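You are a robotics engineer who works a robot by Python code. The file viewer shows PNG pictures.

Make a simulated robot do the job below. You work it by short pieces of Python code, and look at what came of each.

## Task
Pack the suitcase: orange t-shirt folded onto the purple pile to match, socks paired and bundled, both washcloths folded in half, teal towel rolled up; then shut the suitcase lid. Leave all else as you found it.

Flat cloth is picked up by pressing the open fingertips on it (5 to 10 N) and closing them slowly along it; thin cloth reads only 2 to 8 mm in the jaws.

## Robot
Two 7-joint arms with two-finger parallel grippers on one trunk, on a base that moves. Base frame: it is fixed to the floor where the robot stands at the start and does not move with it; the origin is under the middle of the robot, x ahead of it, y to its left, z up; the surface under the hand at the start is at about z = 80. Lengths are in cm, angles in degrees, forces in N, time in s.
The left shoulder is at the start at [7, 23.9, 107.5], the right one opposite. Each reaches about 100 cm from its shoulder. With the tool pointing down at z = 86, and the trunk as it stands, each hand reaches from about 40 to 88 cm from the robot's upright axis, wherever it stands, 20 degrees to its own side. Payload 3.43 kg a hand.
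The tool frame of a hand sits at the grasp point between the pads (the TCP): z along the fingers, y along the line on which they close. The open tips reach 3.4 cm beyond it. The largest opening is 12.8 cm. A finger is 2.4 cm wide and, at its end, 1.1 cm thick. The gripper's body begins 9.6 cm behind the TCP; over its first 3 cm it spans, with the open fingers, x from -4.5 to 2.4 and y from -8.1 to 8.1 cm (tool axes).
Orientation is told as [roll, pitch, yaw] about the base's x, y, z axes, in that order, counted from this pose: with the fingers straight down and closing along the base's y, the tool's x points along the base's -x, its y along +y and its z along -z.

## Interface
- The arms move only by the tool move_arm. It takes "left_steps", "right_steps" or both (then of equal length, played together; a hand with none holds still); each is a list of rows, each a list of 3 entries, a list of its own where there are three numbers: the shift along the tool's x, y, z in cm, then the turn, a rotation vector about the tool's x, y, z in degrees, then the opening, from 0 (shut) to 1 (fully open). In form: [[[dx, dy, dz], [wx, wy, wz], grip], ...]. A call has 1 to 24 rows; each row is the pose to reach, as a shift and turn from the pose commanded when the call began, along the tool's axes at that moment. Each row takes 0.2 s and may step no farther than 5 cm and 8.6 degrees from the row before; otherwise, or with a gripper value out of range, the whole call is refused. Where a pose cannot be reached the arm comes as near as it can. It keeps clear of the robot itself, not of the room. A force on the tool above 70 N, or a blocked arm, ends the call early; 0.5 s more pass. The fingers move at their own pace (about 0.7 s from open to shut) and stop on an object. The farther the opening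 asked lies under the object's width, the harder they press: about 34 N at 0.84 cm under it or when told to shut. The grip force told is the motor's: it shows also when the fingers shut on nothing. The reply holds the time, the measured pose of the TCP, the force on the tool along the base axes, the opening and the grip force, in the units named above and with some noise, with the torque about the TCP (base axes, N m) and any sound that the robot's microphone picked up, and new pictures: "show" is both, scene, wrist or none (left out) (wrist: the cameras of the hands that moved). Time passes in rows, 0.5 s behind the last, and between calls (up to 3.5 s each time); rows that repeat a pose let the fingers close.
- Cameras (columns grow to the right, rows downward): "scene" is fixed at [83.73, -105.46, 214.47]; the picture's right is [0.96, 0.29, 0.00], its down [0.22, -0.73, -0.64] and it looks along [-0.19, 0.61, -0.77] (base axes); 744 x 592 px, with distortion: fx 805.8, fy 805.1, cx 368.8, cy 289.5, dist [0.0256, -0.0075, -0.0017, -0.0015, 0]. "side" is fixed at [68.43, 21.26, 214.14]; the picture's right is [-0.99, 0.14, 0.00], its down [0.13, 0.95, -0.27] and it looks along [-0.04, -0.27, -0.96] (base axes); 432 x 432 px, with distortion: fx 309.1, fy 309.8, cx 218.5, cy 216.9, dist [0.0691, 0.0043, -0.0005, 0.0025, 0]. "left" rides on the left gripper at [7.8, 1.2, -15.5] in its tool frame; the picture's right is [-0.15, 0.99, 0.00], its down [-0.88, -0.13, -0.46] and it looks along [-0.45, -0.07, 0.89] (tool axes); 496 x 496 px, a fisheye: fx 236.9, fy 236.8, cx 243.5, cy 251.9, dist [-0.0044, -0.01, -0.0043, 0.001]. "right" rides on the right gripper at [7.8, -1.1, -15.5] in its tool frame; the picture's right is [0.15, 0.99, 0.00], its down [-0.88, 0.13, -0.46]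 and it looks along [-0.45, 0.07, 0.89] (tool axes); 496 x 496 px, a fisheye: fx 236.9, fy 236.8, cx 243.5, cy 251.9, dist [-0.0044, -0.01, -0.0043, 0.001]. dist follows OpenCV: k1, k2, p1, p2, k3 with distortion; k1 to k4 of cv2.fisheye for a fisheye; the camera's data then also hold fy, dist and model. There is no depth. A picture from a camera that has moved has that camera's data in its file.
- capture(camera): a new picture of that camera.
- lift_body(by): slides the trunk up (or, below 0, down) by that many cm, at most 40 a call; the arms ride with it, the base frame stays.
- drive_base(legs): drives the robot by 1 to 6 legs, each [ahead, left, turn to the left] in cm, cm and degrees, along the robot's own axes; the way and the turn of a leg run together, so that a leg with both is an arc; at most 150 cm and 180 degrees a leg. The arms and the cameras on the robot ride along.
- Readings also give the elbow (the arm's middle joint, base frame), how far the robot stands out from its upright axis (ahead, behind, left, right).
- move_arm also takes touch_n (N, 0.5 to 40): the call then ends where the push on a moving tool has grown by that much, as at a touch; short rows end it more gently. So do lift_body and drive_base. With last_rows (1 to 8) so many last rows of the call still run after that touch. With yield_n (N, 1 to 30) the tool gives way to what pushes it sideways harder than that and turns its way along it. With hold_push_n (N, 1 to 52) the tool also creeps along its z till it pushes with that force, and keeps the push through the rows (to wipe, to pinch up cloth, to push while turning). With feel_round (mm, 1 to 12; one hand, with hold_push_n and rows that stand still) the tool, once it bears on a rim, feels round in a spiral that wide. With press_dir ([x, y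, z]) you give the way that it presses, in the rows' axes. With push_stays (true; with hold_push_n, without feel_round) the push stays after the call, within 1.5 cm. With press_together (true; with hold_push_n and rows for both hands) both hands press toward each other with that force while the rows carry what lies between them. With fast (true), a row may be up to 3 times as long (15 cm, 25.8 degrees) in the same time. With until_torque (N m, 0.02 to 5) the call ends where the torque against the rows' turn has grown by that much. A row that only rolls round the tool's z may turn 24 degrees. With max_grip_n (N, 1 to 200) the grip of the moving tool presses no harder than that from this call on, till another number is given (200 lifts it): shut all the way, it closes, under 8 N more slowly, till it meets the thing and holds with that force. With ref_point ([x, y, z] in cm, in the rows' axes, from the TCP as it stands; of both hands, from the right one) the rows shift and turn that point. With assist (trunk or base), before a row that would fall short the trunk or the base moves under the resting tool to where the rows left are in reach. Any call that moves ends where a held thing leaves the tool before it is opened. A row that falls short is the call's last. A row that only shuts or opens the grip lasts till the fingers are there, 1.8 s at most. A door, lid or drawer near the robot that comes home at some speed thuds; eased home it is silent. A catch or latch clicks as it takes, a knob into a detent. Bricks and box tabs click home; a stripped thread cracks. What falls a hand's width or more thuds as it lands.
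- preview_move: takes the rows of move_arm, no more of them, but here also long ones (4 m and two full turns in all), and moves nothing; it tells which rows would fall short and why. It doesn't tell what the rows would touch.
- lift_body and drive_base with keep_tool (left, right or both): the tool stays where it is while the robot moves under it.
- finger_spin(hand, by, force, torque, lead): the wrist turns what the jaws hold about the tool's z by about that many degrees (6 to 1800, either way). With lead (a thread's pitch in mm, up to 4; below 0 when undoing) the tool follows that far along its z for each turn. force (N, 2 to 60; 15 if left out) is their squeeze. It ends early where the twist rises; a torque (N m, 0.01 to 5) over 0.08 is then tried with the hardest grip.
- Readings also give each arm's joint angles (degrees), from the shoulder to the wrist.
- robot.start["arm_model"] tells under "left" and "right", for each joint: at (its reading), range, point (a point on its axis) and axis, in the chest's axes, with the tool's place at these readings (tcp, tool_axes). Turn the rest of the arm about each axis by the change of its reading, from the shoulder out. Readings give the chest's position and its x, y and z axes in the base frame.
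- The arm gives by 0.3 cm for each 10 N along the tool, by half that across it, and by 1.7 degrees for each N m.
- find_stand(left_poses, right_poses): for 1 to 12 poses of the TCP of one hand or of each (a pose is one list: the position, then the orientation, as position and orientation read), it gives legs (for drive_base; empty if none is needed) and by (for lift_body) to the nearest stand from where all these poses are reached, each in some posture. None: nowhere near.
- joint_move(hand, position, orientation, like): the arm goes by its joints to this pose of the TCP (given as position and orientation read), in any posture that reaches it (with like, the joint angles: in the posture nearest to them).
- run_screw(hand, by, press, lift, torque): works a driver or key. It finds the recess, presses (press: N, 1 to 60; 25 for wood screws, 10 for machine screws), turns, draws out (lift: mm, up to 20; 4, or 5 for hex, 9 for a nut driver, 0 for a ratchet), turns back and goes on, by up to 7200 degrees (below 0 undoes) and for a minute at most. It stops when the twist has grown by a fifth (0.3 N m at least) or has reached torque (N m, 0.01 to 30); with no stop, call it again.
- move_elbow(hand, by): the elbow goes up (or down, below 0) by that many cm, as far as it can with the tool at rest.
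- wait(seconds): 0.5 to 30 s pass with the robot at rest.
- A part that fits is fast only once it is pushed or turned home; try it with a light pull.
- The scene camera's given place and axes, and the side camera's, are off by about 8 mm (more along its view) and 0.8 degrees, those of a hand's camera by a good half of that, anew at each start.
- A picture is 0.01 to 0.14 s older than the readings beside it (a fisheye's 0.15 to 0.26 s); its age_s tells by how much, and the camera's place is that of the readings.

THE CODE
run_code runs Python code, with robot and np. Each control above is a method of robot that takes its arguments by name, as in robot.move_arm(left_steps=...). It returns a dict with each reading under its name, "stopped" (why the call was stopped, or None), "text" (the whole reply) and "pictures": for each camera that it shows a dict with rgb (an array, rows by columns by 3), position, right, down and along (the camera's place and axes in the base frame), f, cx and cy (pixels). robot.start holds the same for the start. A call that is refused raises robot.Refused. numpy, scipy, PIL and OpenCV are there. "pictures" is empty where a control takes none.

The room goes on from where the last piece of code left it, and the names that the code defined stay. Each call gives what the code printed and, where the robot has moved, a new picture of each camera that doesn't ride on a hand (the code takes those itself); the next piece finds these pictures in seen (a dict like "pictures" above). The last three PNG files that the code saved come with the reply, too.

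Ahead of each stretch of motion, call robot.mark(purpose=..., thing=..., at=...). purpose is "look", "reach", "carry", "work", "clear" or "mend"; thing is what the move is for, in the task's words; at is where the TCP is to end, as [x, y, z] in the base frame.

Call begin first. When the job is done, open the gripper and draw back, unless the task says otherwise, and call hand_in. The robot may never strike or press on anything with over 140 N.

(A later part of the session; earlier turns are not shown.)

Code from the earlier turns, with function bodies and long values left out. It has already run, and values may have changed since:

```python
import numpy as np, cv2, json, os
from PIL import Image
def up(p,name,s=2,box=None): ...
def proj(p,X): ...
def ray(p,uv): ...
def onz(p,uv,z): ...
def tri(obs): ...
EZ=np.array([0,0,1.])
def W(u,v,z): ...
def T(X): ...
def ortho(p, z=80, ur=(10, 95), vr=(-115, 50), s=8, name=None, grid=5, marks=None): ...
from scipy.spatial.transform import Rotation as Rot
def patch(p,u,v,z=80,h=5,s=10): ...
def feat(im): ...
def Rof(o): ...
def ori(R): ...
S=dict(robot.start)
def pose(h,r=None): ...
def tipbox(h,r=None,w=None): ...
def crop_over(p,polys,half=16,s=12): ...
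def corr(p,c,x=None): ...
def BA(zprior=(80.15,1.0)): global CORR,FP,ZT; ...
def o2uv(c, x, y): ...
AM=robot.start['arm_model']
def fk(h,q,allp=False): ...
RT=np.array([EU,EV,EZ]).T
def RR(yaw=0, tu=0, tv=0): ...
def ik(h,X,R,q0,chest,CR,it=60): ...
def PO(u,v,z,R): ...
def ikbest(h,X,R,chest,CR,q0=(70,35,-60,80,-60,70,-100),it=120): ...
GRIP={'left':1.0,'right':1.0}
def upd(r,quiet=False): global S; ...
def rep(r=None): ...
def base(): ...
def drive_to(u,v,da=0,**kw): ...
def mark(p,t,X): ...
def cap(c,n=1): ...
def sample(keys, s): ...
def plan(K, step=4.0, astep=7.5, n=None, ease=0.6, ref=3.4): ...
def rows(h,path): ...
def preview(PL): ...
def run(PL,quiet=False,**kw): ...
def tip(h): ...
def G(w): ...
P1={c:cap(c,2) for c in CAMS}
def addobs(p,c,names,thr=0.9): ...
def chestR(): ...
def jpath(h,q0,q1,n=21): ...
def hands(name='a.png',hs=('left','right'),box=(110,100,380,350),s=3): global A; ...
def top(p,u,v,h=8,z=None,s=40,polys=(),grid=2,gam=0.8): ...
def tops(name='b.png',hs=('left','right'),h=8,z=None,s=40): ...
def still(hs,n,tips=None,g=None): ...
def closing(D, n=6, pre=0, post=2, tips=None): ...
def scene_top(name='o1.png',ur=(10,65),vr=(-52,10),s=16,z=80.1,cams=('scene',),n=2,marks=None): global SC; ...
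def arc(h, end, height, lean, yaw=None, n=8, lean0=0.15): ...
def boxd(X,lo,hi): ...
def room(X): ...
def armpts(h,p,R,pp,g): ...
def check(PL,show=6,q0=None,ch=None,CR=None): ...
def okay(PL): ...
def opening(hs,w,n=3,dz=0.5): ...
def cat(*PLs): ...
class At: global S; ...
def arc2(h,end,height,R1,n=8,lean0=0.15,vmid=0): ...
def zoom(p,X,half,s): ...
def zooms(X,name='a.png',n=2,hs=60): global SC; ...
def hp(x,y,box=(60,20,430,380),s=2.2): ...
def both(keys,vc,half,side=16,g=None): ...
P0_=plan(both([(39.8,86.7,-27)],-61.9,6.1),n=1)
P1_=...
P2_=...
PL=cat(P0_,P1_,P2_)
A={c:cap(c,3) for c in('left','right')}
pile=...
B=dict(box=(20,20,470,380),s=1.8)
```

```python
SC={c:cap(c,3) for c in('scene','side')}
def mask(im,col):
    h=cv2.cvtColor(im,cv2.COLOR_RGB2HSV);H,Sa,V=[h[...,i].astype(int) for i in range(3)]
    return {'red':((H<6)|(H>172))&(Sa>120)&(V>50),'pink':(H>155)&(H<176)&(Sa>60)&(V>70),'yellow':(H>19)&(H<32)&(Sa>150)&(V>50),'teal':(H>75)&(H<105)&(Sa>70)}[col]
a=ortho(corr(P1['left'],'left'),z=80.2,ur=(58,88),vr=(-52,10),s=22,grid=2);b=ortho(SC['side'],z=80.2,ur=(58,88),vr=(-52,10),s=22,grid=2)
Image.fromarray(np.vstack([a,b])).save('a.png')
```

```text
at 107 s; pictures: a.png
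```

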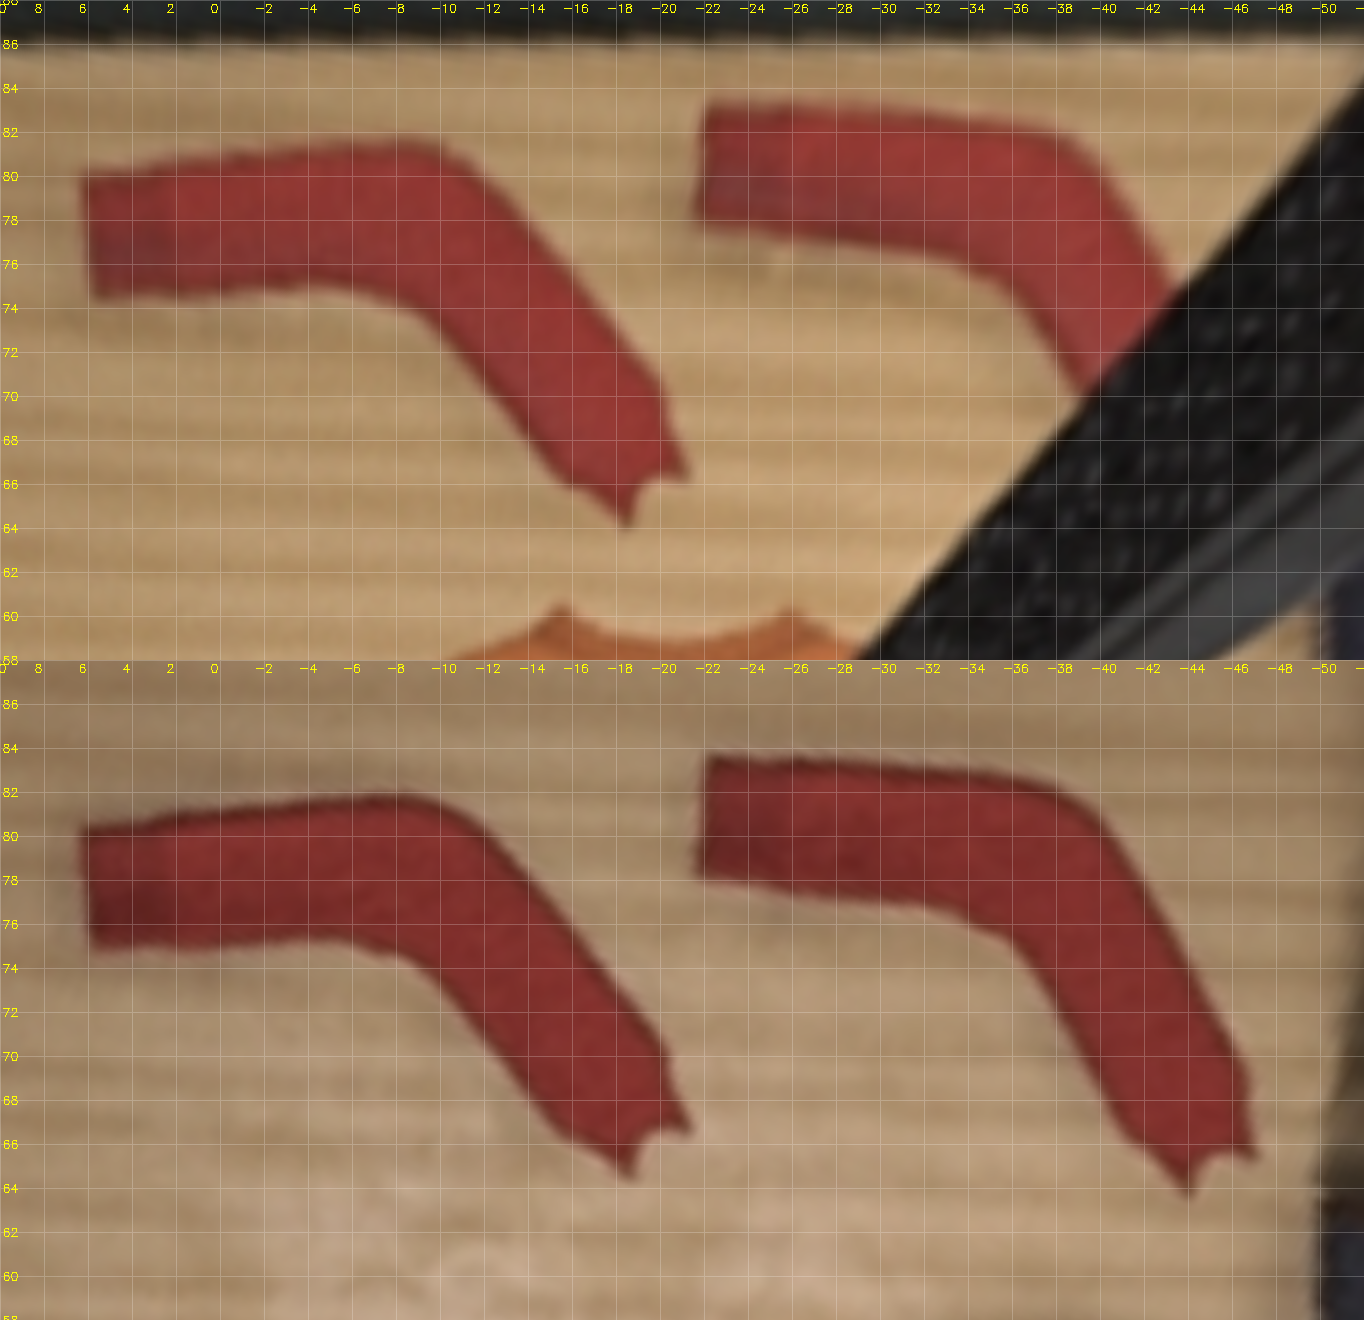

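```python
def RL(yaw,lean):
    # yaw in table frame; lean about the closing axis, positive = body toward the camera side
    return RR(yaw)@Rot.from_euler('y',-lean,degrees=True).as_matrix()
def evalpose(h,tp,R,bu,bv,cz,da=0,q0=None,g=0.35):
    CR=RT@Rot.from_euler('z',da,degrees=True).as_matrix();p=W(*tp)-3.4*R[:,2]
    q,e,pp=ik(h,p,R,q0 if q0 is not None else (80,35,-85,80,-90,85,-90),W(bu,bv,cz),CR,60)
    L=armpts(h,p,R,pp,g);X=T(np.array([l[0] for l in L]));r=np.array([l[1] for l in L])
    D={k:round(float((d-r).min()),1) for k,d in room(X).items() if k!='table'}
    rg=np.array(AM[h]['range']);mg=np.minimum(q-rg[:,0],rg[:,1]-q)
    return q,e,D,X,r,(round(mg.min()),int(mg.argmin()+1))
def apart(a,b): return round(float((np.linalg.norm(a[3][:,None]-b[3][None],axis=2)-a[4][:,None]-b[4][None]).min()),1)
print(T(RL(0,20)[:,2]))
for bu,bv,cz in[(0,-15,127),(0,-10,127),(0,-20,127),(-2,-15,120)]:
  for (yl,ll,yr,lr) in[(-5,15,-70,12),(-5,12,-80,12),(-5,20,-75,5),(20,20,-75,15),(90,-15,-80,15)]:
    a=evalpose('left',(80.4,-25,80.3),RL(yl,ll),bu,bv,cz);b=evalpose('right',(68.5,-43,80.3),RL(yr,lr),bu,bv,cz)
    print((bu,bv,cz),(yl,ll,yr,lr),'L e%.1f'%a[1],a[5],'R e%.1f'%b[1],b[5],b[2],'apart',apart(a,b))
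```

```text
[ 3.42020143e-01 -2.19660687e-18 -9.39692621e-01]
(0, -15, 127) (-5, 15, -70, 12) L e4.6 (1, 2) R e0.0 (35, 6) {'case': 3.4, 'lid': 3.5, 'wall': 16.3} apart 2.6
(0, -15, 127) (-5, 12, -80, 12) L e2.8 (5, 2) R e0.0 (33, 6) {'case': 4.4, 'lid': 3.3, 'wall': 16.2} apart 3.7
(0, -15, 127) (-5, 20, -75, 5) L e0.0 (10, 2) R e0.0 (37, 6) {'case': 2.5, 'lid': 1.2, 'wall': 15.8} apart 5.0
(0, -15, 127) (20, 20, -75, 15) L e1.7 (2, 2) R e0.0 (33, 6) {'case': 4.5, 'lid': 4.4, 'wall': 16.4} apart -1.9
(0, -15, 127) (90, -15, -80, 15) L e15.2 (1, 4) R e0.0 (32, 6) {'case': 5.1, 'lid': 4.2, 'wall': 16.4} apart 7.2
(0, -10, 127) (-5, 15, -70, 12) L e6.5 (11, 2) R e0.0 (36, 6) {'case': 3.4, 'lid': 3.5, 'wall': 16.3} apart 2.6
(0, -10, 127) (-5, 12, -80, 12) L e10.2 (1, 2) R e0.0 (35, 6) {'case': 4.4, 'lid': 4.1, 'wall': 16.2} apart 3.7
(0, -10, 127) (-5, 20, -75, 5) L e9.0 (1, 2) R e0.0 (38, 6) {'case': 2.5, 'lid': 1.6, 'wall': 15.8} apart 5.4
(0, -10, 127) (20, 20, -75, 15) L e8.0 (8, 2) R e0.0 (34, 6) {'case': 4.5, 'lid': 4.7, 'wall': 16.4} apart -1.9
(0, -10, 127) (90, -15, -80, 15) L e29.7 (1, 2) R e0.0 (33, 6) {'case': 5.1, 'lid': 4.9, 'wall': 16.4} apart 7.2
(0, -20, 127) (-5, 15, -70, 12) L e0.0 (15, 2) R e0.0 (34, 6) {'case': 3.4, 'lid': 3.0, 'wall': 16.3} apart 2.6
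(0, -20, 127) (-5, 12, -80, 12) L e0.0 (9, 2) R e0.0 (32, 6) {'case': 4.4, 'lid': 2.7, 'wall': 16.2} apart 3.7
(0, -20, 127) (-5, 20, -75, 5) L e0.0 (19, 2) R e0.0 (36, 6) {'case': 2.5, 'lid': 0.8, 'wall': 15.8} apart 5.0
(0, -20, 127) (20, 20, -75, 15) L e0.0 (11, 2) R e0.1 (31, 6) {'case': 4.5, 'lid': 3.7, 'wall': 16.4} apart -1.9
(0, -20, 127) (90, -15, -80, 15) L e17.4 (38, 2) R e0.0 (30, 6) {'case': 5.1, 'lid': 3.6, 'wall': 16.4} apart 7.2
(-2, -15, 120) (-5, 15, -70, 12) L e3.8 (1, 2) R e0.0 (30, 6) {'case': 3.4, 'lid': 3.5, 'wall': 16.3} apart 2.6
(-2, -15, 120) (-5, 12, -80, 12) L e2.9 (1, 2) R e0.0 (28, 6) {'case': 4.4, 'lid': 3.4, 'wall': 16.2} apart 3.7
(-2, -15, 120) (-5, 20, -75, 5) L e0.0 (10, 2) R e0.0 (32, 6) {'case': 2.5, 'lid': 1.2, 'wall': 15.8} apart 5.0
(-2, -15, 120) (20, 20, -75, 15) L e1.8 (3, 2) R e0.0 (28, 6) {'case': 4.5, 'lid': 4.5, 'wall': 16.4} apart -1.9
(-2, -15, 120) (90, -15, -80, 15) L e34.0 (5, 2) R e0.0 (27, 6) {'case': 5.1, 'lid': 4.3, 'wall': 16.4} apart 7.3
at 107 s; pictures: none, as the robot has not moved
```

```python
def drivecheck(u,v):
    b=base()[0];best={}
    for h in('left','right'):
        p,R=pose(h);pp=fk(h,S[h+'_joint angles'],True)[2]@chestR().T+S['chest position']
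        L=armpts(h,p,R,pp,GRIP[h]);X=T(np.array([l[0] for l in L]));r=np.array([l[1] for l in L])
        for t in np.linspace(0,1,30):
            for k,d in room(X+t*np.array([u-b[0],v-b[1],0])).items(): best[k]=min(best.get(k,99),round(float((d-r).min()),1))
    print('drive clearance',best);return min(best.values())
if drivecheck(0,-23)>3:
    mark('reach','right sock',W(80,-25,84))
    drive_to(0,-23)
    PL=plan({'left':[(W(75,-19,90),RL(10,17),G(4)),(W(80.3,-25.2,81.6),RL(-5,17),G(4))],'right':[(W(65,-41,91),RL(-70,12),G(4)),(W(68.6,-42.8,81.6),RL(-72,12),G(4))]})
    print(okay(PL))
```

```text
drive clearance {'case': 13.2, 'lid': 4.2, 'wall': 25.6, 'table': 24.9}
t 109.6 stopped: None {}
  l tcp [ 57.88  -0.19 106.44] tip [ 57.87  -0.64 103.07] zax [-0.   -0.13 -0.99] yax [-0.87  0.49 -0.06] F [-0.1 -0.1  0.2] w 4.0 gf 0.0 q [84, 47, -77, 108, -88, 92, -58]
  r tcp [ 57.97 -38.13 106.34] tip [ 57.96 -37.63 102.98] zax [-0.    0.15 -0.99] yax [0.87 0.5  0.07] F [0.5 0.9 0. ] w 3.84 gf 0.1 q [83, 39, -76, 108, -90, 93, -52]
base (array([  0.32189102, -22.25198836]), np.float64(-0.14999999999999858)) [6.75, -21.59, 127.51]
 chk left ikerr 0.0 margin (22, np.int64(2)) {} qend [74, -1, -93, 46, -113, 65, -133]
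 chk right ikerr 0.1 margin (20, np.int64(6)) {'case': (4.6, 'body', 12), 'lid': (2.7, 'fore', 12)} qend [72, 26, -91, 79, -114, 86, -52]
 chk arms apart 2.5 row 11
13 rows: every row is in reach
True
at 110 s; pictures: scene, side
```

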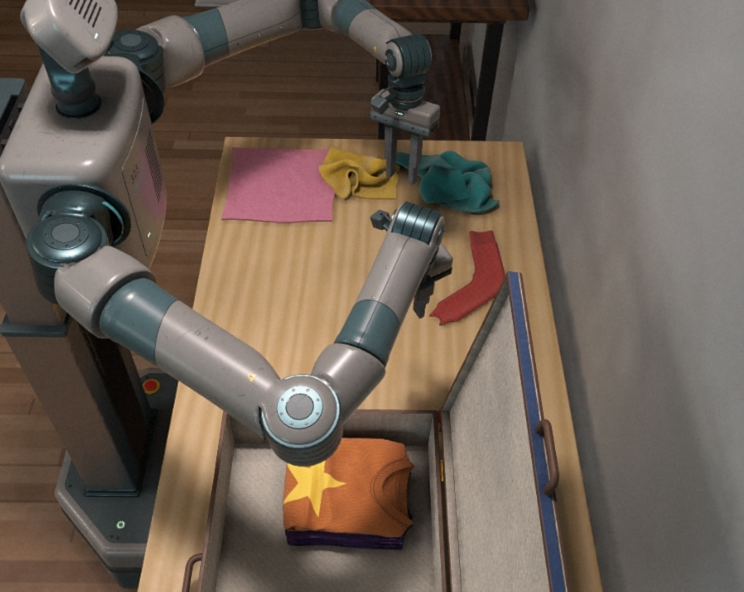

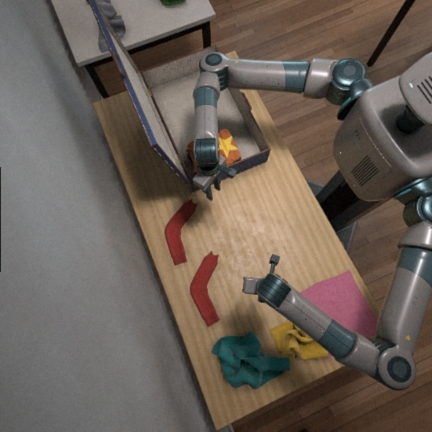

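```python
PL=plan({'left':[(W(75,-18,90),RL(8,15),G(4.2)),(W(80.4,-24.9,81.6),RL(-6,15),G(4.2))],'right':[(W(65,-40,91),RL(-72,14),G(4.2)),(W(68.4,-42.4,81.6),RL(-76,15),G(4.2))]})
if okay(PL):
    run(PL);A={c:cap(c) for c in('left','right')};tops(z=80.3,h=8,s=40)
```

```text
chk left ikerr 0.0 margin (21, np.int64(2)) {} qend [74, -2, -92, 42, -110, 66, -137]
 chk right ikerr 0.1 margin (19, np.int64(6)) {'case': (5.8, 'body', 12), 'lid': (3.8, 'fore', 12)} qend [73, 24, -92, 78, -115, 88, -47]
 chk arms apart 1.9 row 11
13 rows: every row is in reach
t 112.8 stopped: None {}
  l tcp [ 79.62 -24.72  84.86] tip [ 80.49 -24.82  81.57] zax [ 0.26 -0.03 -0.97] yax [ 0.1   0.99 -0.  ] F [-0.1 -0.7 -0.8] w 4.3 gf 0.0 q [74, -1, -92, 44, -110, 66, -137]
  r tcp [ 68.28 -41.47  84.88] tip [ 68.5  -42.34  81.6 ] zax [ 0.06 -0.25 -0.97] yax [ 0.97  0.24 -0.  ] F [ 0.1 -0.6  0.6] w 4.14 gf 0.0 q [73, 24, -92, 79, -115, 89, -46]
at 113 s; pictures: scene, side, b.png
```

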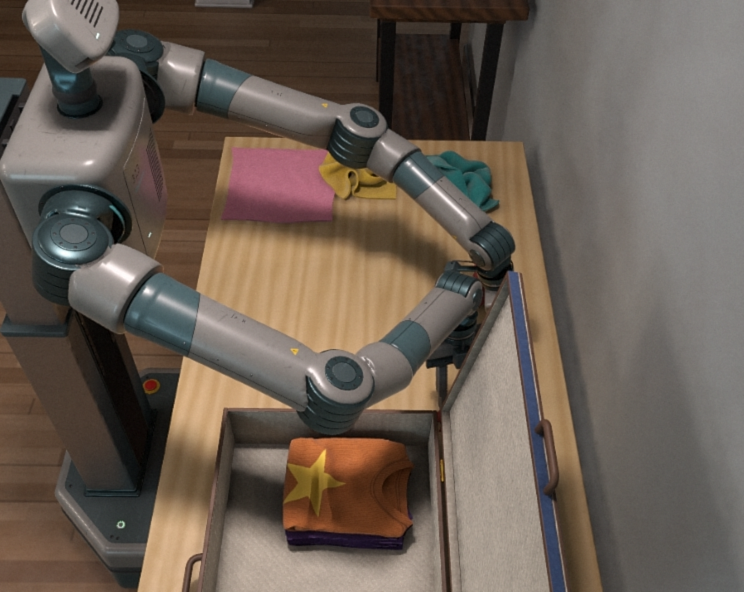

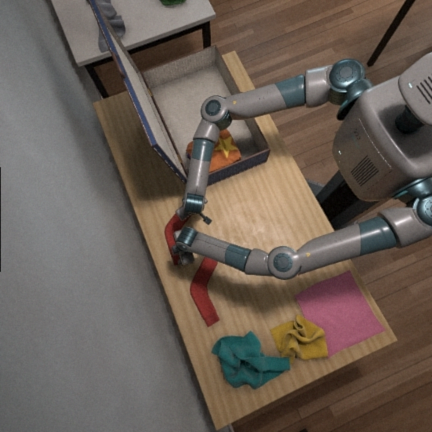

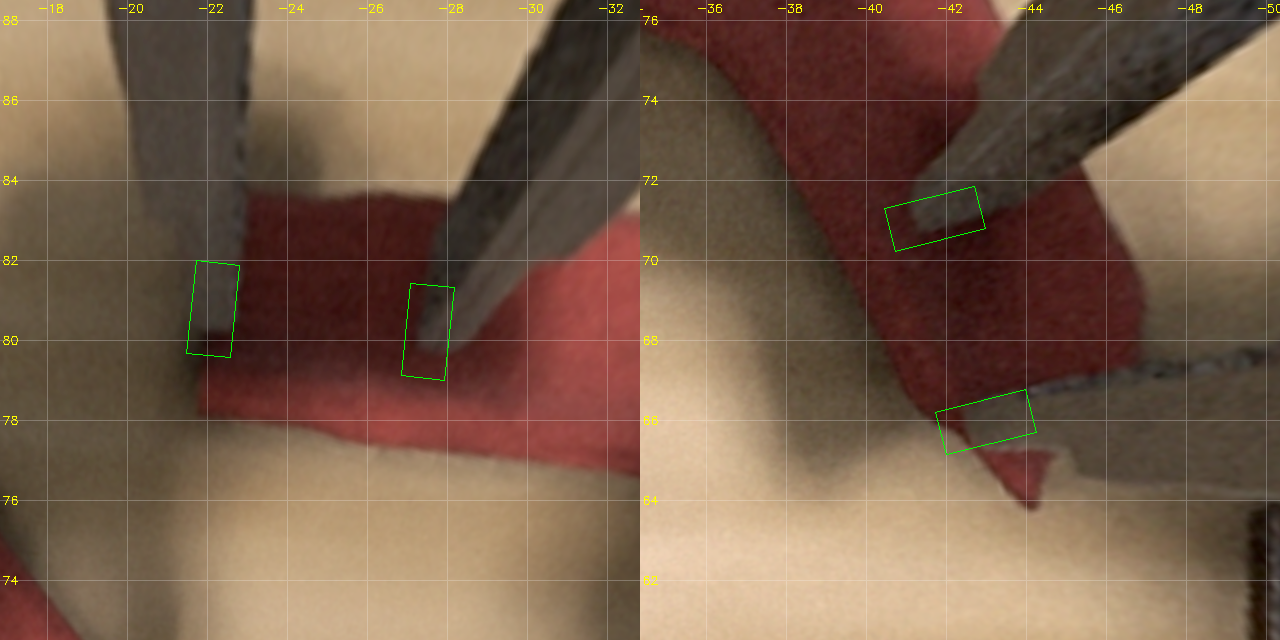

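```python
mark('work','pinch up the right sock',W(80,-26,83.8))
PL1=plan({'left':[(W(81.1,-25.2,81.0),None,None)],'right':[(W(68.9,-42.9,81.0),None,None)]},n=1)
yl=pose('left')[1][:,1];yr=pose('right')[1][:,1]
with At(PL1): PL2=closing({'left':-yl*0.6,'right':yr*0.6},n=8,pre=3,post=3)
run(cat(PL1,PL2),hold_push_n=7);hands(box=(60,20,430,380),s=2.2)
```

```text
t 116.0 stopped: None {}
  l tcp [ 80.42 -26.31  83.81] tip [ 81.3  -26.4   80.53] zax [ 0.26 -0.03 -0.97] yax [0.11 0.99 0.  ] F [0.5 1.5 7.6] w 0.63 gf 4.6 q [73, -6, -92, 33, -109, 64, -142]
  r tcp [ 69.81 -41.94  83.78] tip [ 70.03 -42.81  80.5 ] zax [ 0.06 -0.26 -0.96] yax [0.97 0.24 0.  ] F [-1.3 -0.5  8. ] w 0.31 gf 34.2 q [72, 23, -92, 74, -115, 87, -49]
at 116 s; pictures: scene, side, a.png
```

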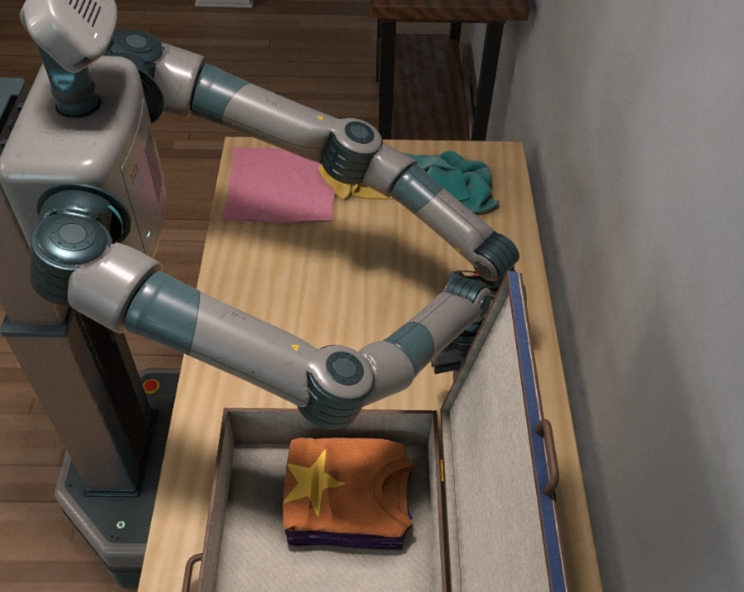

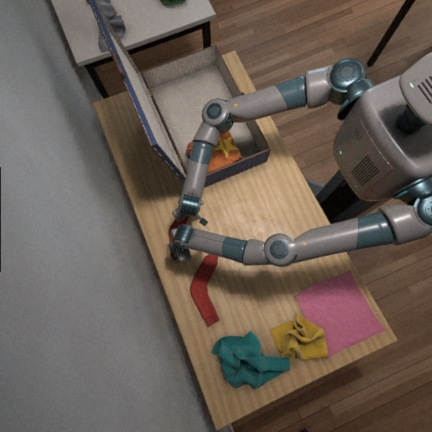

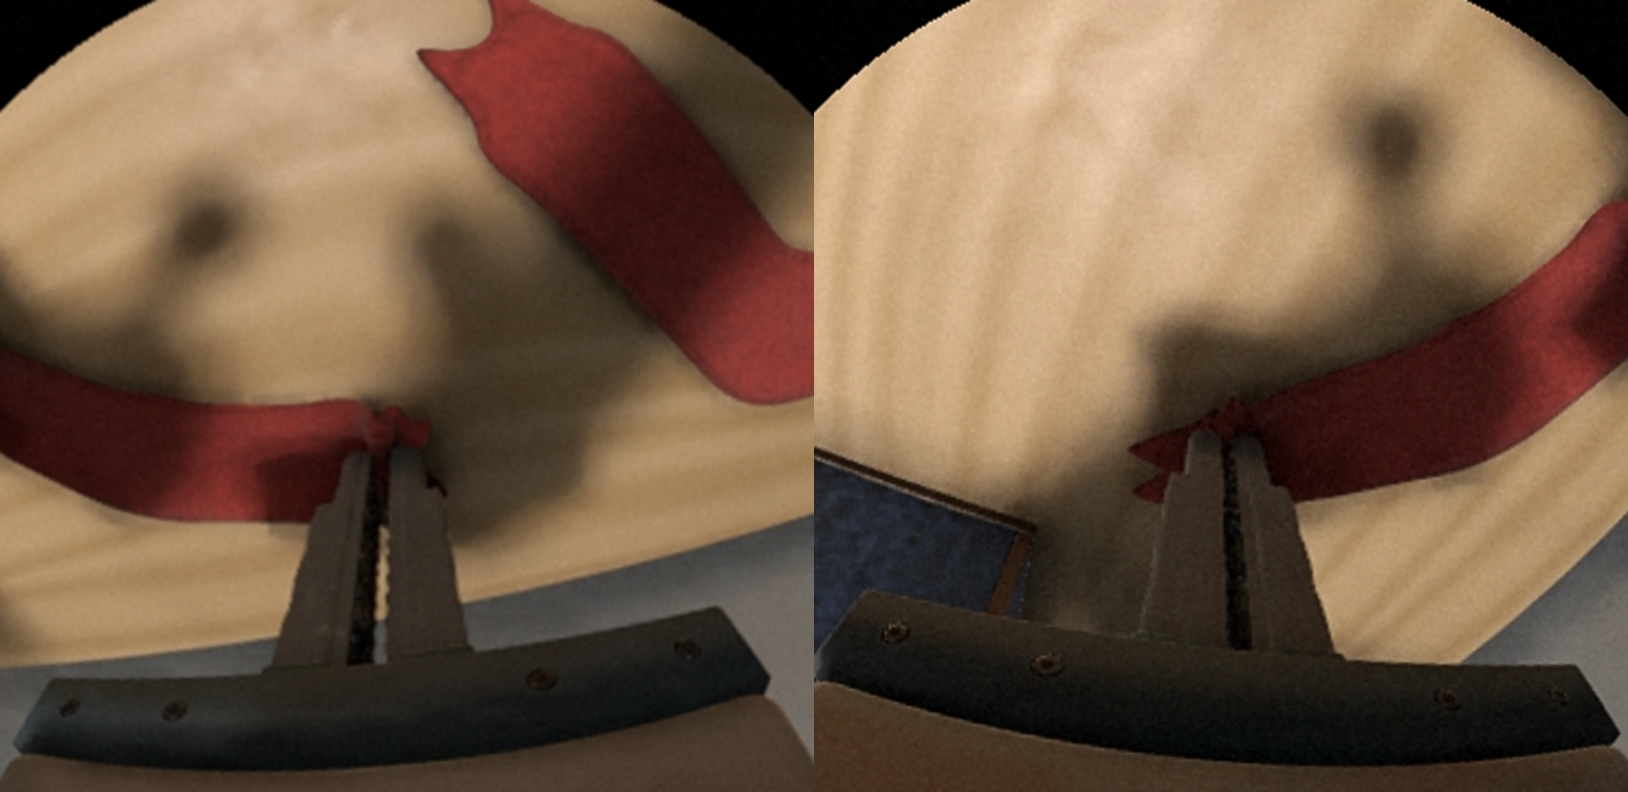

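```python
ang=np.radians(9.8);R2=np.array([[np.cos(ang),-np.sin(ang)],[np.sin(ang),np.cos(ang)]])
def s21(p): return R2@(np.array(p[:2])-[80.6,-21.9])+[77.4,5.9]
nrm=np.array([0.91,-0.42]);K={}
for h in('left','right'):
    a=tip(h);b=s21(a);R=pose(h)[1];Rz=lambda t:Rot.from_euler('z',9.8*t,degrees=True).as_matrix()@R
    m=a[:2]+(b-a[:2])*0.15;m2=a[:2]+(b-a[:2])*0.6
    K[h]=[(W(*m,87),Rz(.15),None),(W(*(m2+nrm*1.5),89.5),Rz(.6),None),(W(*(b+nrm*4.0),87),Rz(1),None),(W(*(b+nrm*1.5),84),Rz(1),None),(W(*b,81.4),Rz(1),None)]
PL=plan(K,step=2.6)
if okay(PL):
    mark('carry','right sock onto the left sock',PL['left'][-1][0])
    run(PL);hands(box=(60,20,430,380),s=2.2);scene_top(cams=('scene','side'),s=18,ur=(56,90),vr=(-30,12),z=80.4)
```

```text
chk left ikerr 0.0 margin (17, np.int64(2)) {} qend [74, 29, -92, 66, -111, 65, -133]
 chk right ikerr 0.1 margin (12, np.int64(2)) {'case': (5.6, 'body', 0), 'lid': (3.2, 'fore', 0)} qend [73, -11, -93, 43, -115, 86, -56]
 chk arms apart 0.8 row 8
17 rows: every row is in reach
t 120.6 stopped: None {}
  l tcp [77.8   1.69 84.27] tip [78.69  1.74 80.99] zax [ 0.26  0.01 -0.97] yax [-0.07  1.   -0.  ] F [-0.1 -0.7  1.6] w 0.35 gf 33.7 q [74, 30, -93, 68, -111, 64, -132]
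  r tcp [ 70.16 -15.64  84.41] tip [ 70.51 -16.45  81.13] zax [ 0.1  -0.24 -0.97] yax [ 0.91  0.4  -0.  ] F [ 0.8 -0.4  0.8] w 0.31 gf 33.8 q [73, -10, -94, 45, -113, 86, -55]
at 121 s; pictures: scene, side, a.png, o1.png
```

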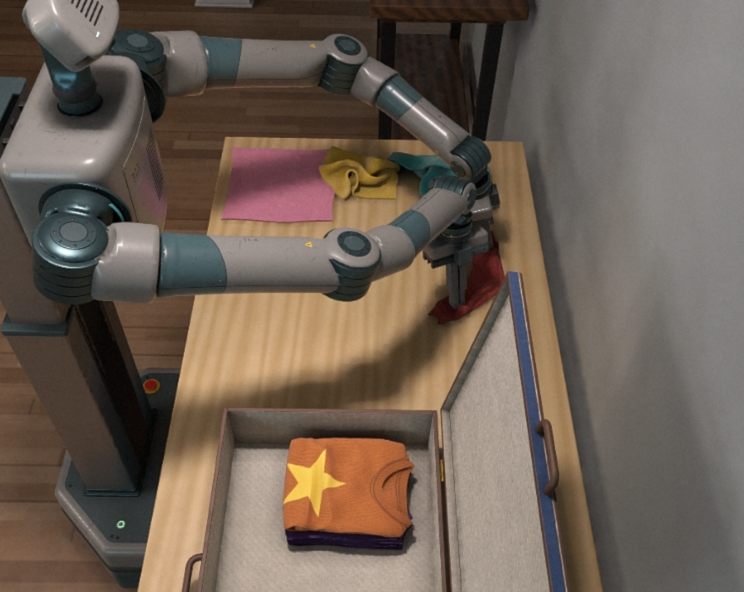

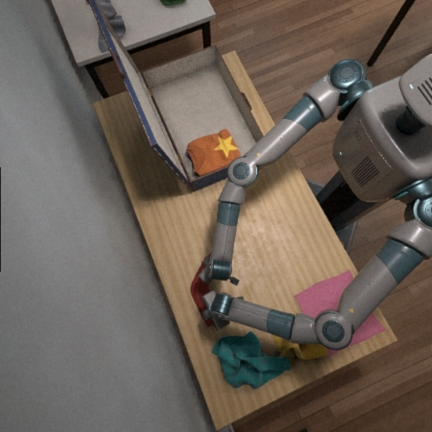

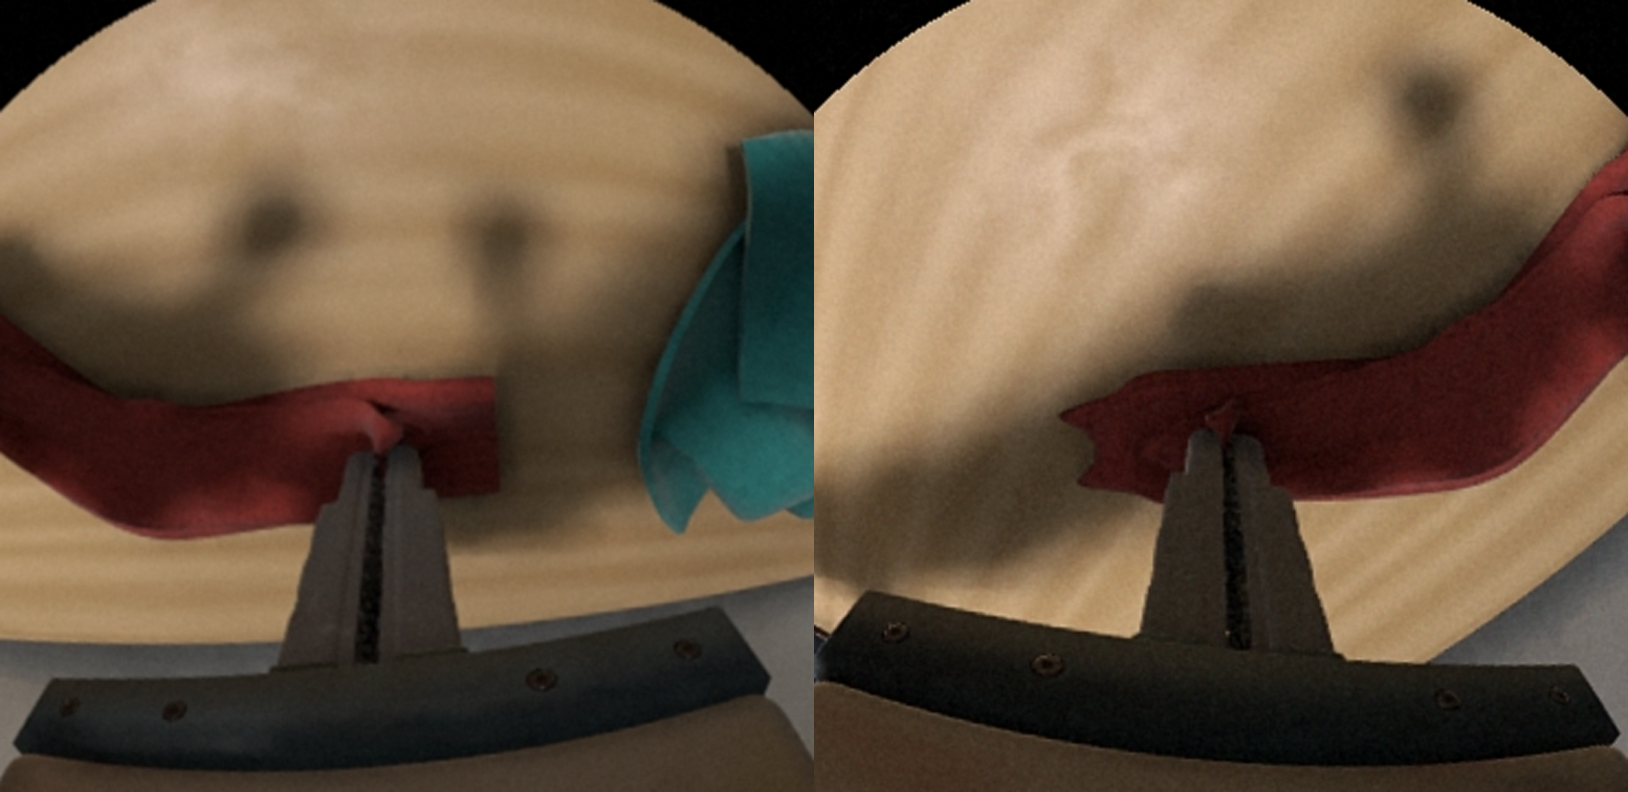

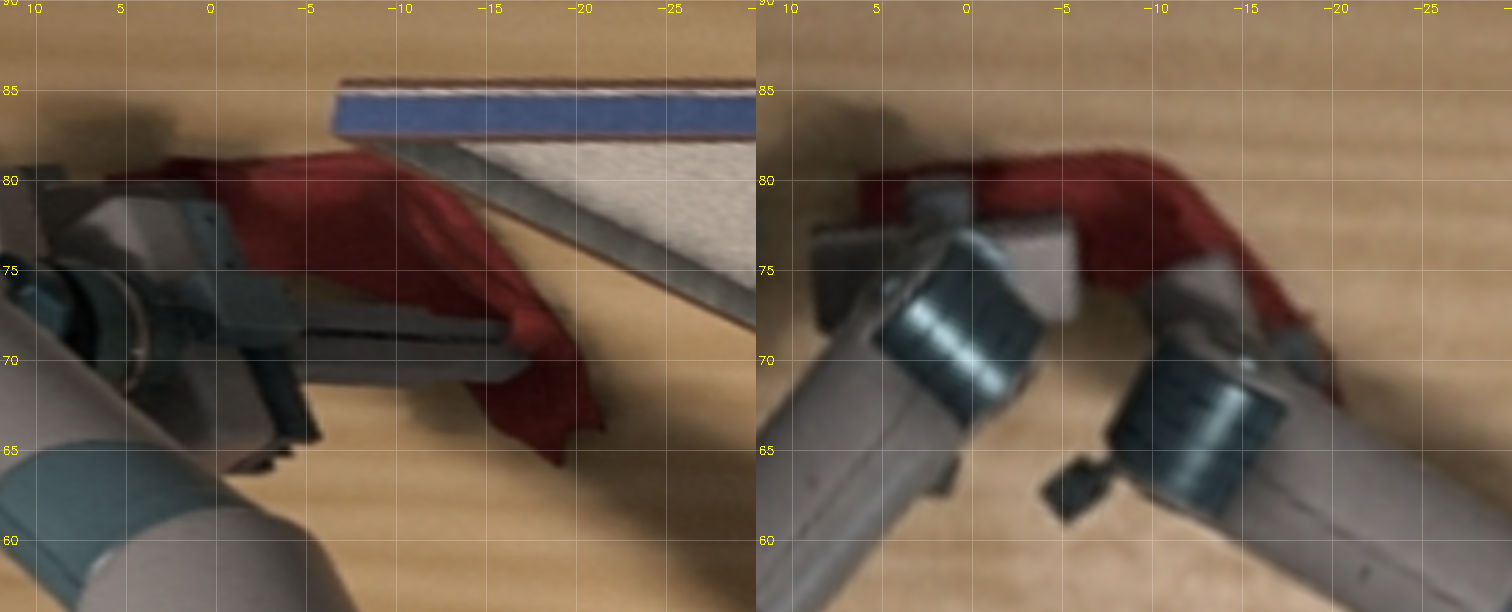

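```python
def spreading(D,w,n=5,dz=0.0):
    out={}
    for h,d in D.items():
        p,R=pose(h);out[h]=[(p+np.array(d)*w/2*i/n+EZ*dz,R,G(w*i/n)) for i in range(1,n+1)];out[h].append(out[h][-1])
    return out
yl=pose('left')[1][:,1];yr=pose('right')[1][:,1]
P1_=spreading({'left':yl*0.7,'right':-yr*0.7},4.2)
with At(P1_):
    P2_=plan({'left':[(W(77.5,3.5,85),None,None),(W(72,6,91),RL(4,10),None)],'right':[(W(69,-17,85),None,None),(W(64,-20,91),RL(-50,10),None)]},step=3)
PL=cat(P1_,P2_)
if okay(PL):
    mark('clear','socks',PL['left'][-1][0])
    run(PL);hands(box=(60,20,430,380),s=2.2);scene_top(cams=('scene','side'),s=18,ur=(56,90),vr=(-30,12),z=80.4)
```

```text
chk left ikerr 0.0 margin (38, np.int64(7)) {} qend [81, 41, -91, 85, -104, 76, -129]
 chk right ikerr 0.0 margin (13, np.int64(2)) {} qend [80, 7, -90, 82, -108, 93, -55]
 chk arms apart 1.5 row 0
12 rows: every row is in reach
t 124.3 stopped: None {}
  l tcp [71.42  5.78 94.39] tip [72.    5.82 91.04] zax [ 0.17  0.01 -0.99] yax [-0.07  1.    0.  ] F [-0.2  0.1 -0.2] w 4.15 gf 0.1 q [81, 41, -91, 86, -104, 77, -129]
  r tcp [ 63.59 -19.62  94.4 ] tip [ 63.96 -20.08  91.05] zax [ 0.11 -0.14 -0.98] yax [ 0.77  0.64 -0.  ] F [ 0.5 -0.4  0. ] w 4.21 gf 0.1 q [80, 7, -90, 83, -109, 94, -54]
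at 124 s; pictures: scene, side, a.png, o1.png
```

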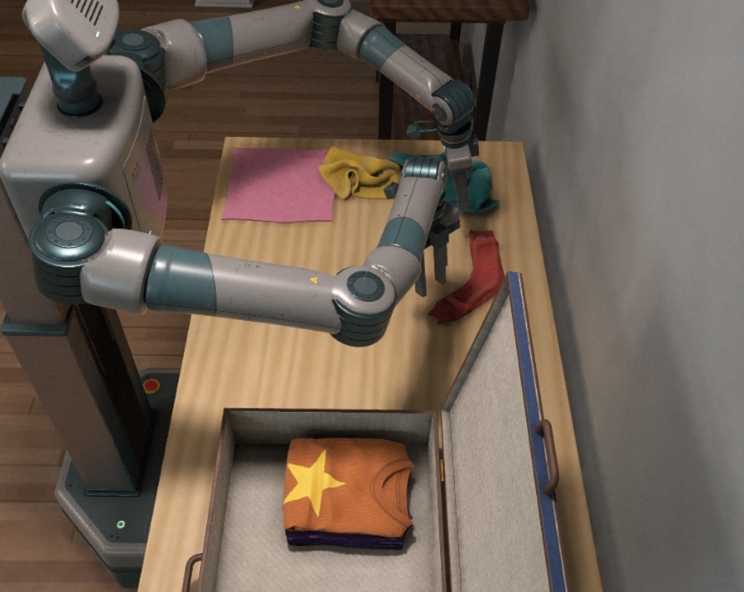

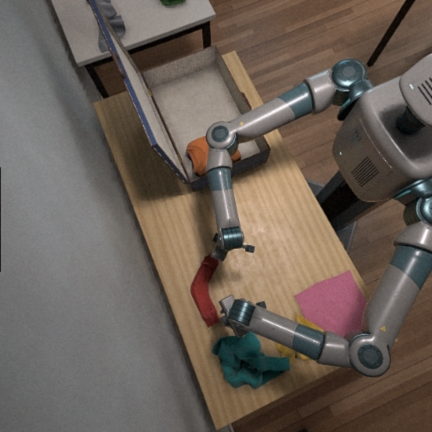

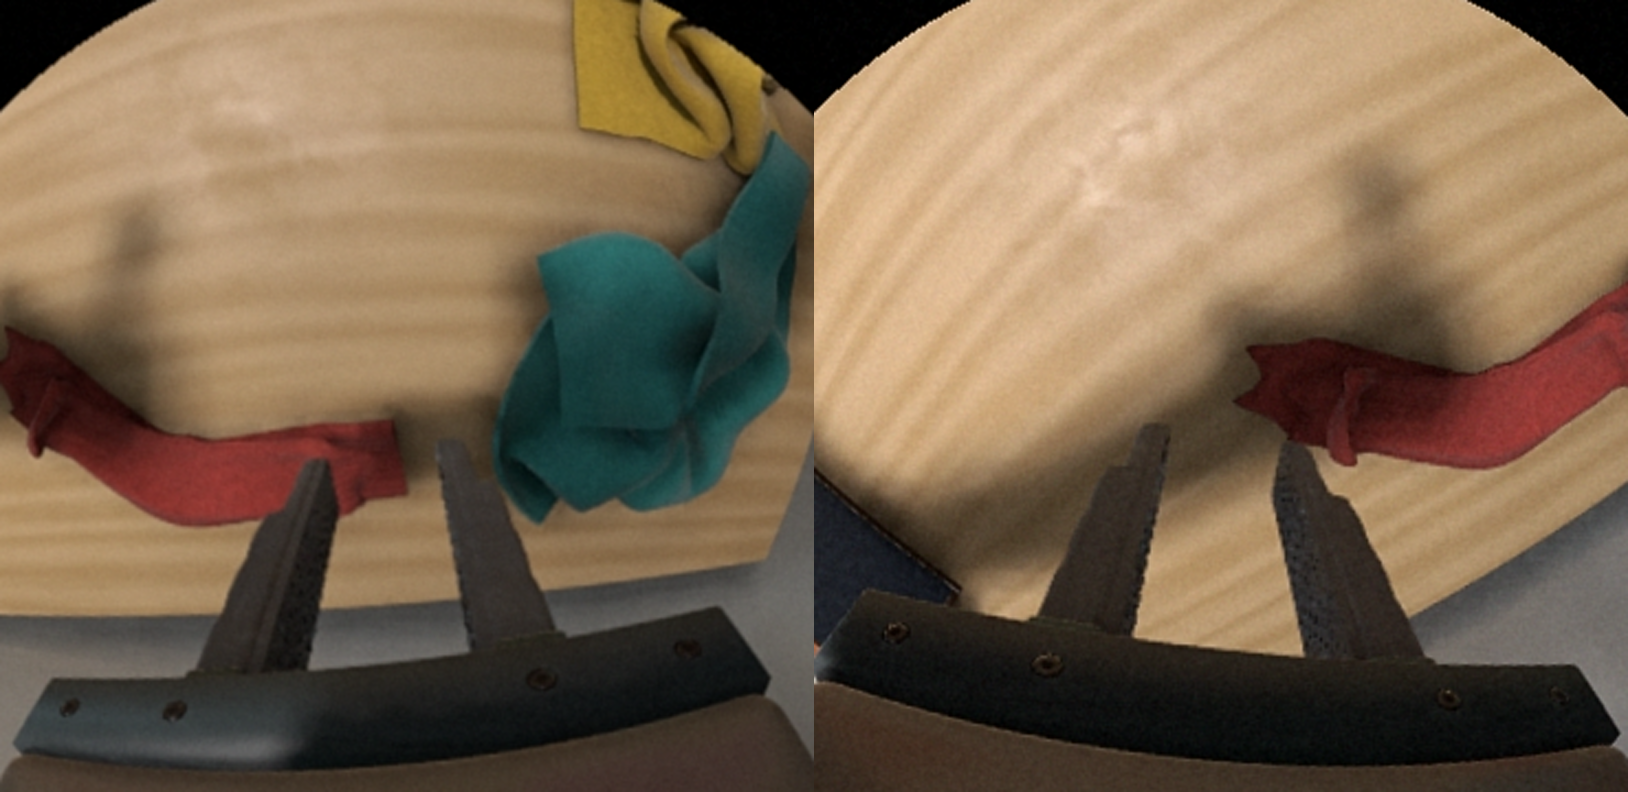

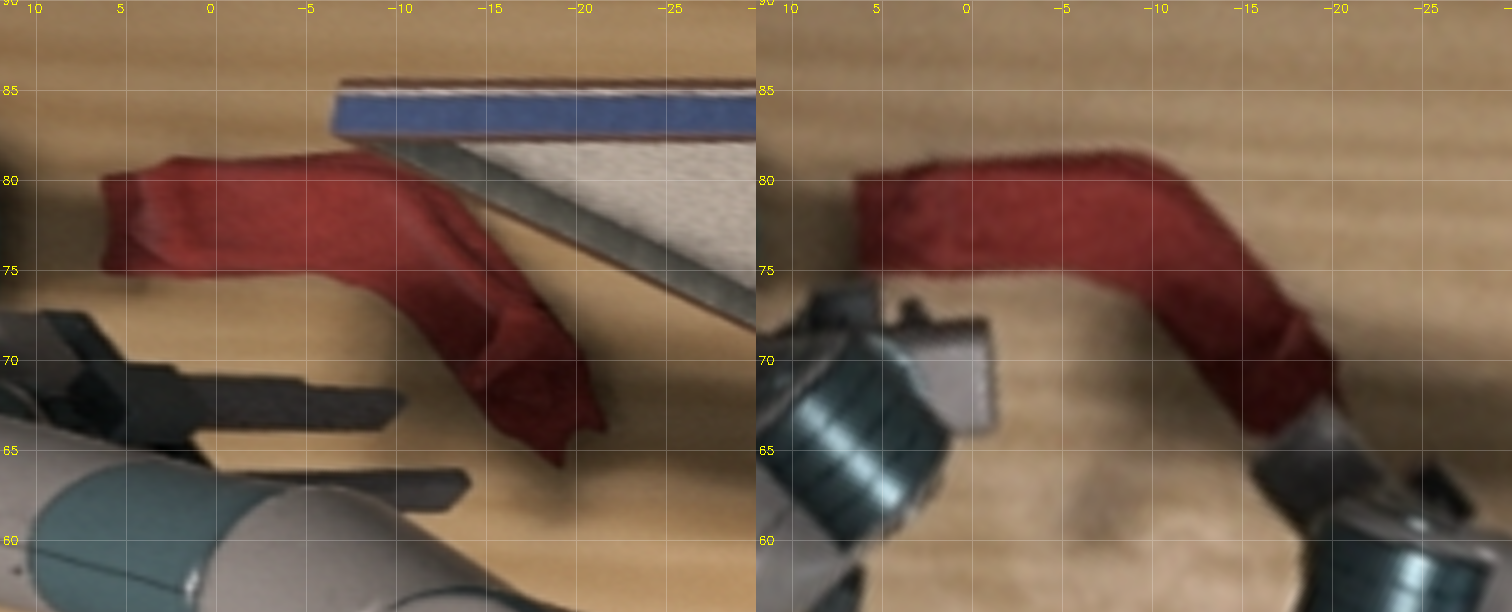

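```python
PL=plan({'left':[(W(78.3,2.3,81.5),RL(4,12),G(4.6))],'right':[(W(69.1,-16.9,82.4),RL(-50,5),G(5.3))]},step=3.5)
if okay(PL):
    mark('reach','paired socks',PL['left'][-1][0])
    run(PL,quiet=True);A={c:cap(c) for c in('left','right')};tops(z=80.5,h=8,s=40);rep()
```

```text
chk left ikerr 0.0 margin (36, np.int64(7)) {} qend [74, 28, -92, 65, -107, 67, -136]
 chk right ikerr 0.0 margin (22, np.int64(2)) {} qend [73, -1, -90, 57, -109, 83, -70]
 chk arms apart 3.0 row 4
5 rows: every row is in reach
t 125.9 stopped: None {}
  l tcp [77.56  2.31 84.82] tip [78.25  2.36 81.49] zax [ 0.2   0.01 -0.98] yax [-0.07  1.    0.  ] F [-0.8 -0.6 -0.6] w 4.46 gf 0.0 q [74, 29, -92, 65, -107, 67, -135]
  r tcp [ 68.88 -16.59  85.8 ] tip [ 69.07 -16.83  82.41] zax [ 0.05 -0.07 -1.  ] yax [ 0.77  0.64 -0.  ] F [ 0.1 -0.2  0.2] w 5.22 gf 0.1 q [74, -1, -90, 58, -109, 83, -69]
at 126 s; pictures: scene, side, b.png
```

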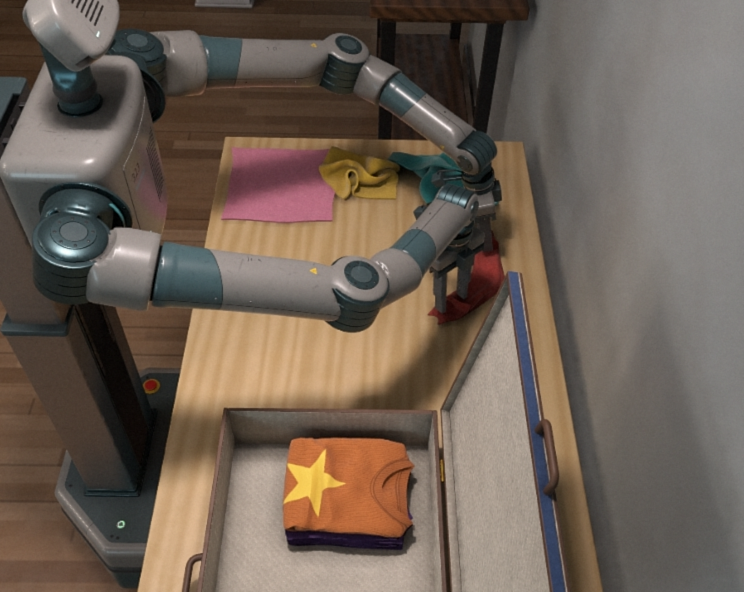

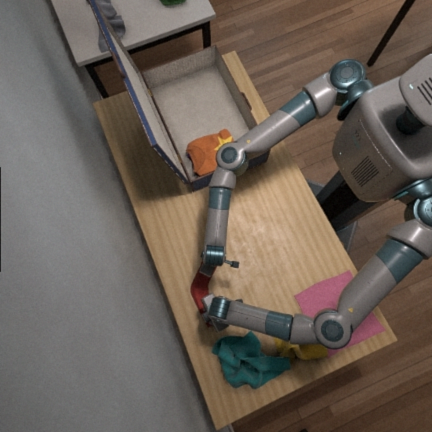

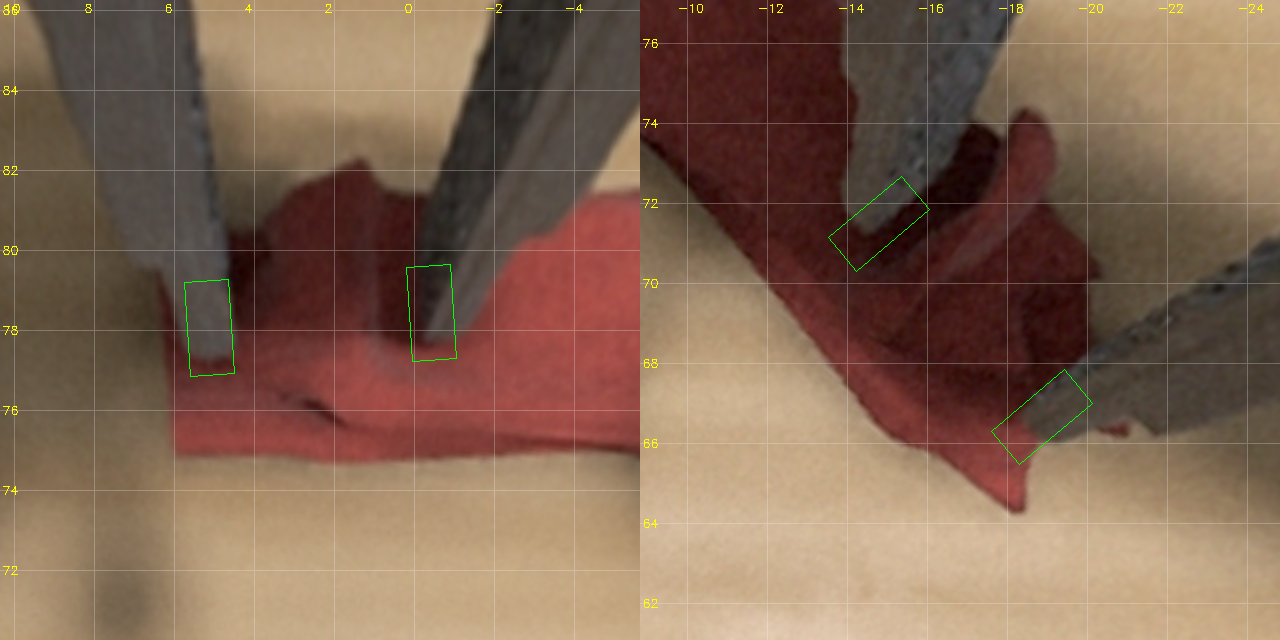

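```python
mark('work','pinch up both socks',W(77.6,0,84))
PL1=plan({'left':[(W(78.4,1.3,81.1),None,None)],'right':[(W(69.6,-16.4,81.1),None,None)]},n=2)
yl=pose('left')[1][:,1];yr=pose('right')[1][:,1]
with At(PL1): PL2=closing({'left':-yl*0.5,'right':yr*0.5},n=8,pre=3,post=3)
run(cat(PL1,PL2),hold_push_n=7);hands(box=(60,20,430,380),s=2.2)
```

```text
t 129.2 stopped: None {}
  l tcp [77.95  0.15 83.94] tip [78.66  0.19 80.61] zax [ 0.21  0.01 -0.98] yax [-0.07  1.   -0.  ] F [-0.2  1.2  6.6] w 0.79 gf 8.8 q [74, 26, -92, 63, -108, 66, -135]
  r tcp [ 70.39 -15.5   83.82] tip [ 70.61 -15.71  80.43] zax [ 0.06 -0.06 -1.  ] yax [0.77 0.64 0.01] F [-1.6 -1.   8. ] w 0.72 gf 5.4 q [72, -5, -91, 49, -109, 80, -74]
at 129 s; pictures: scene, side, a.png
```

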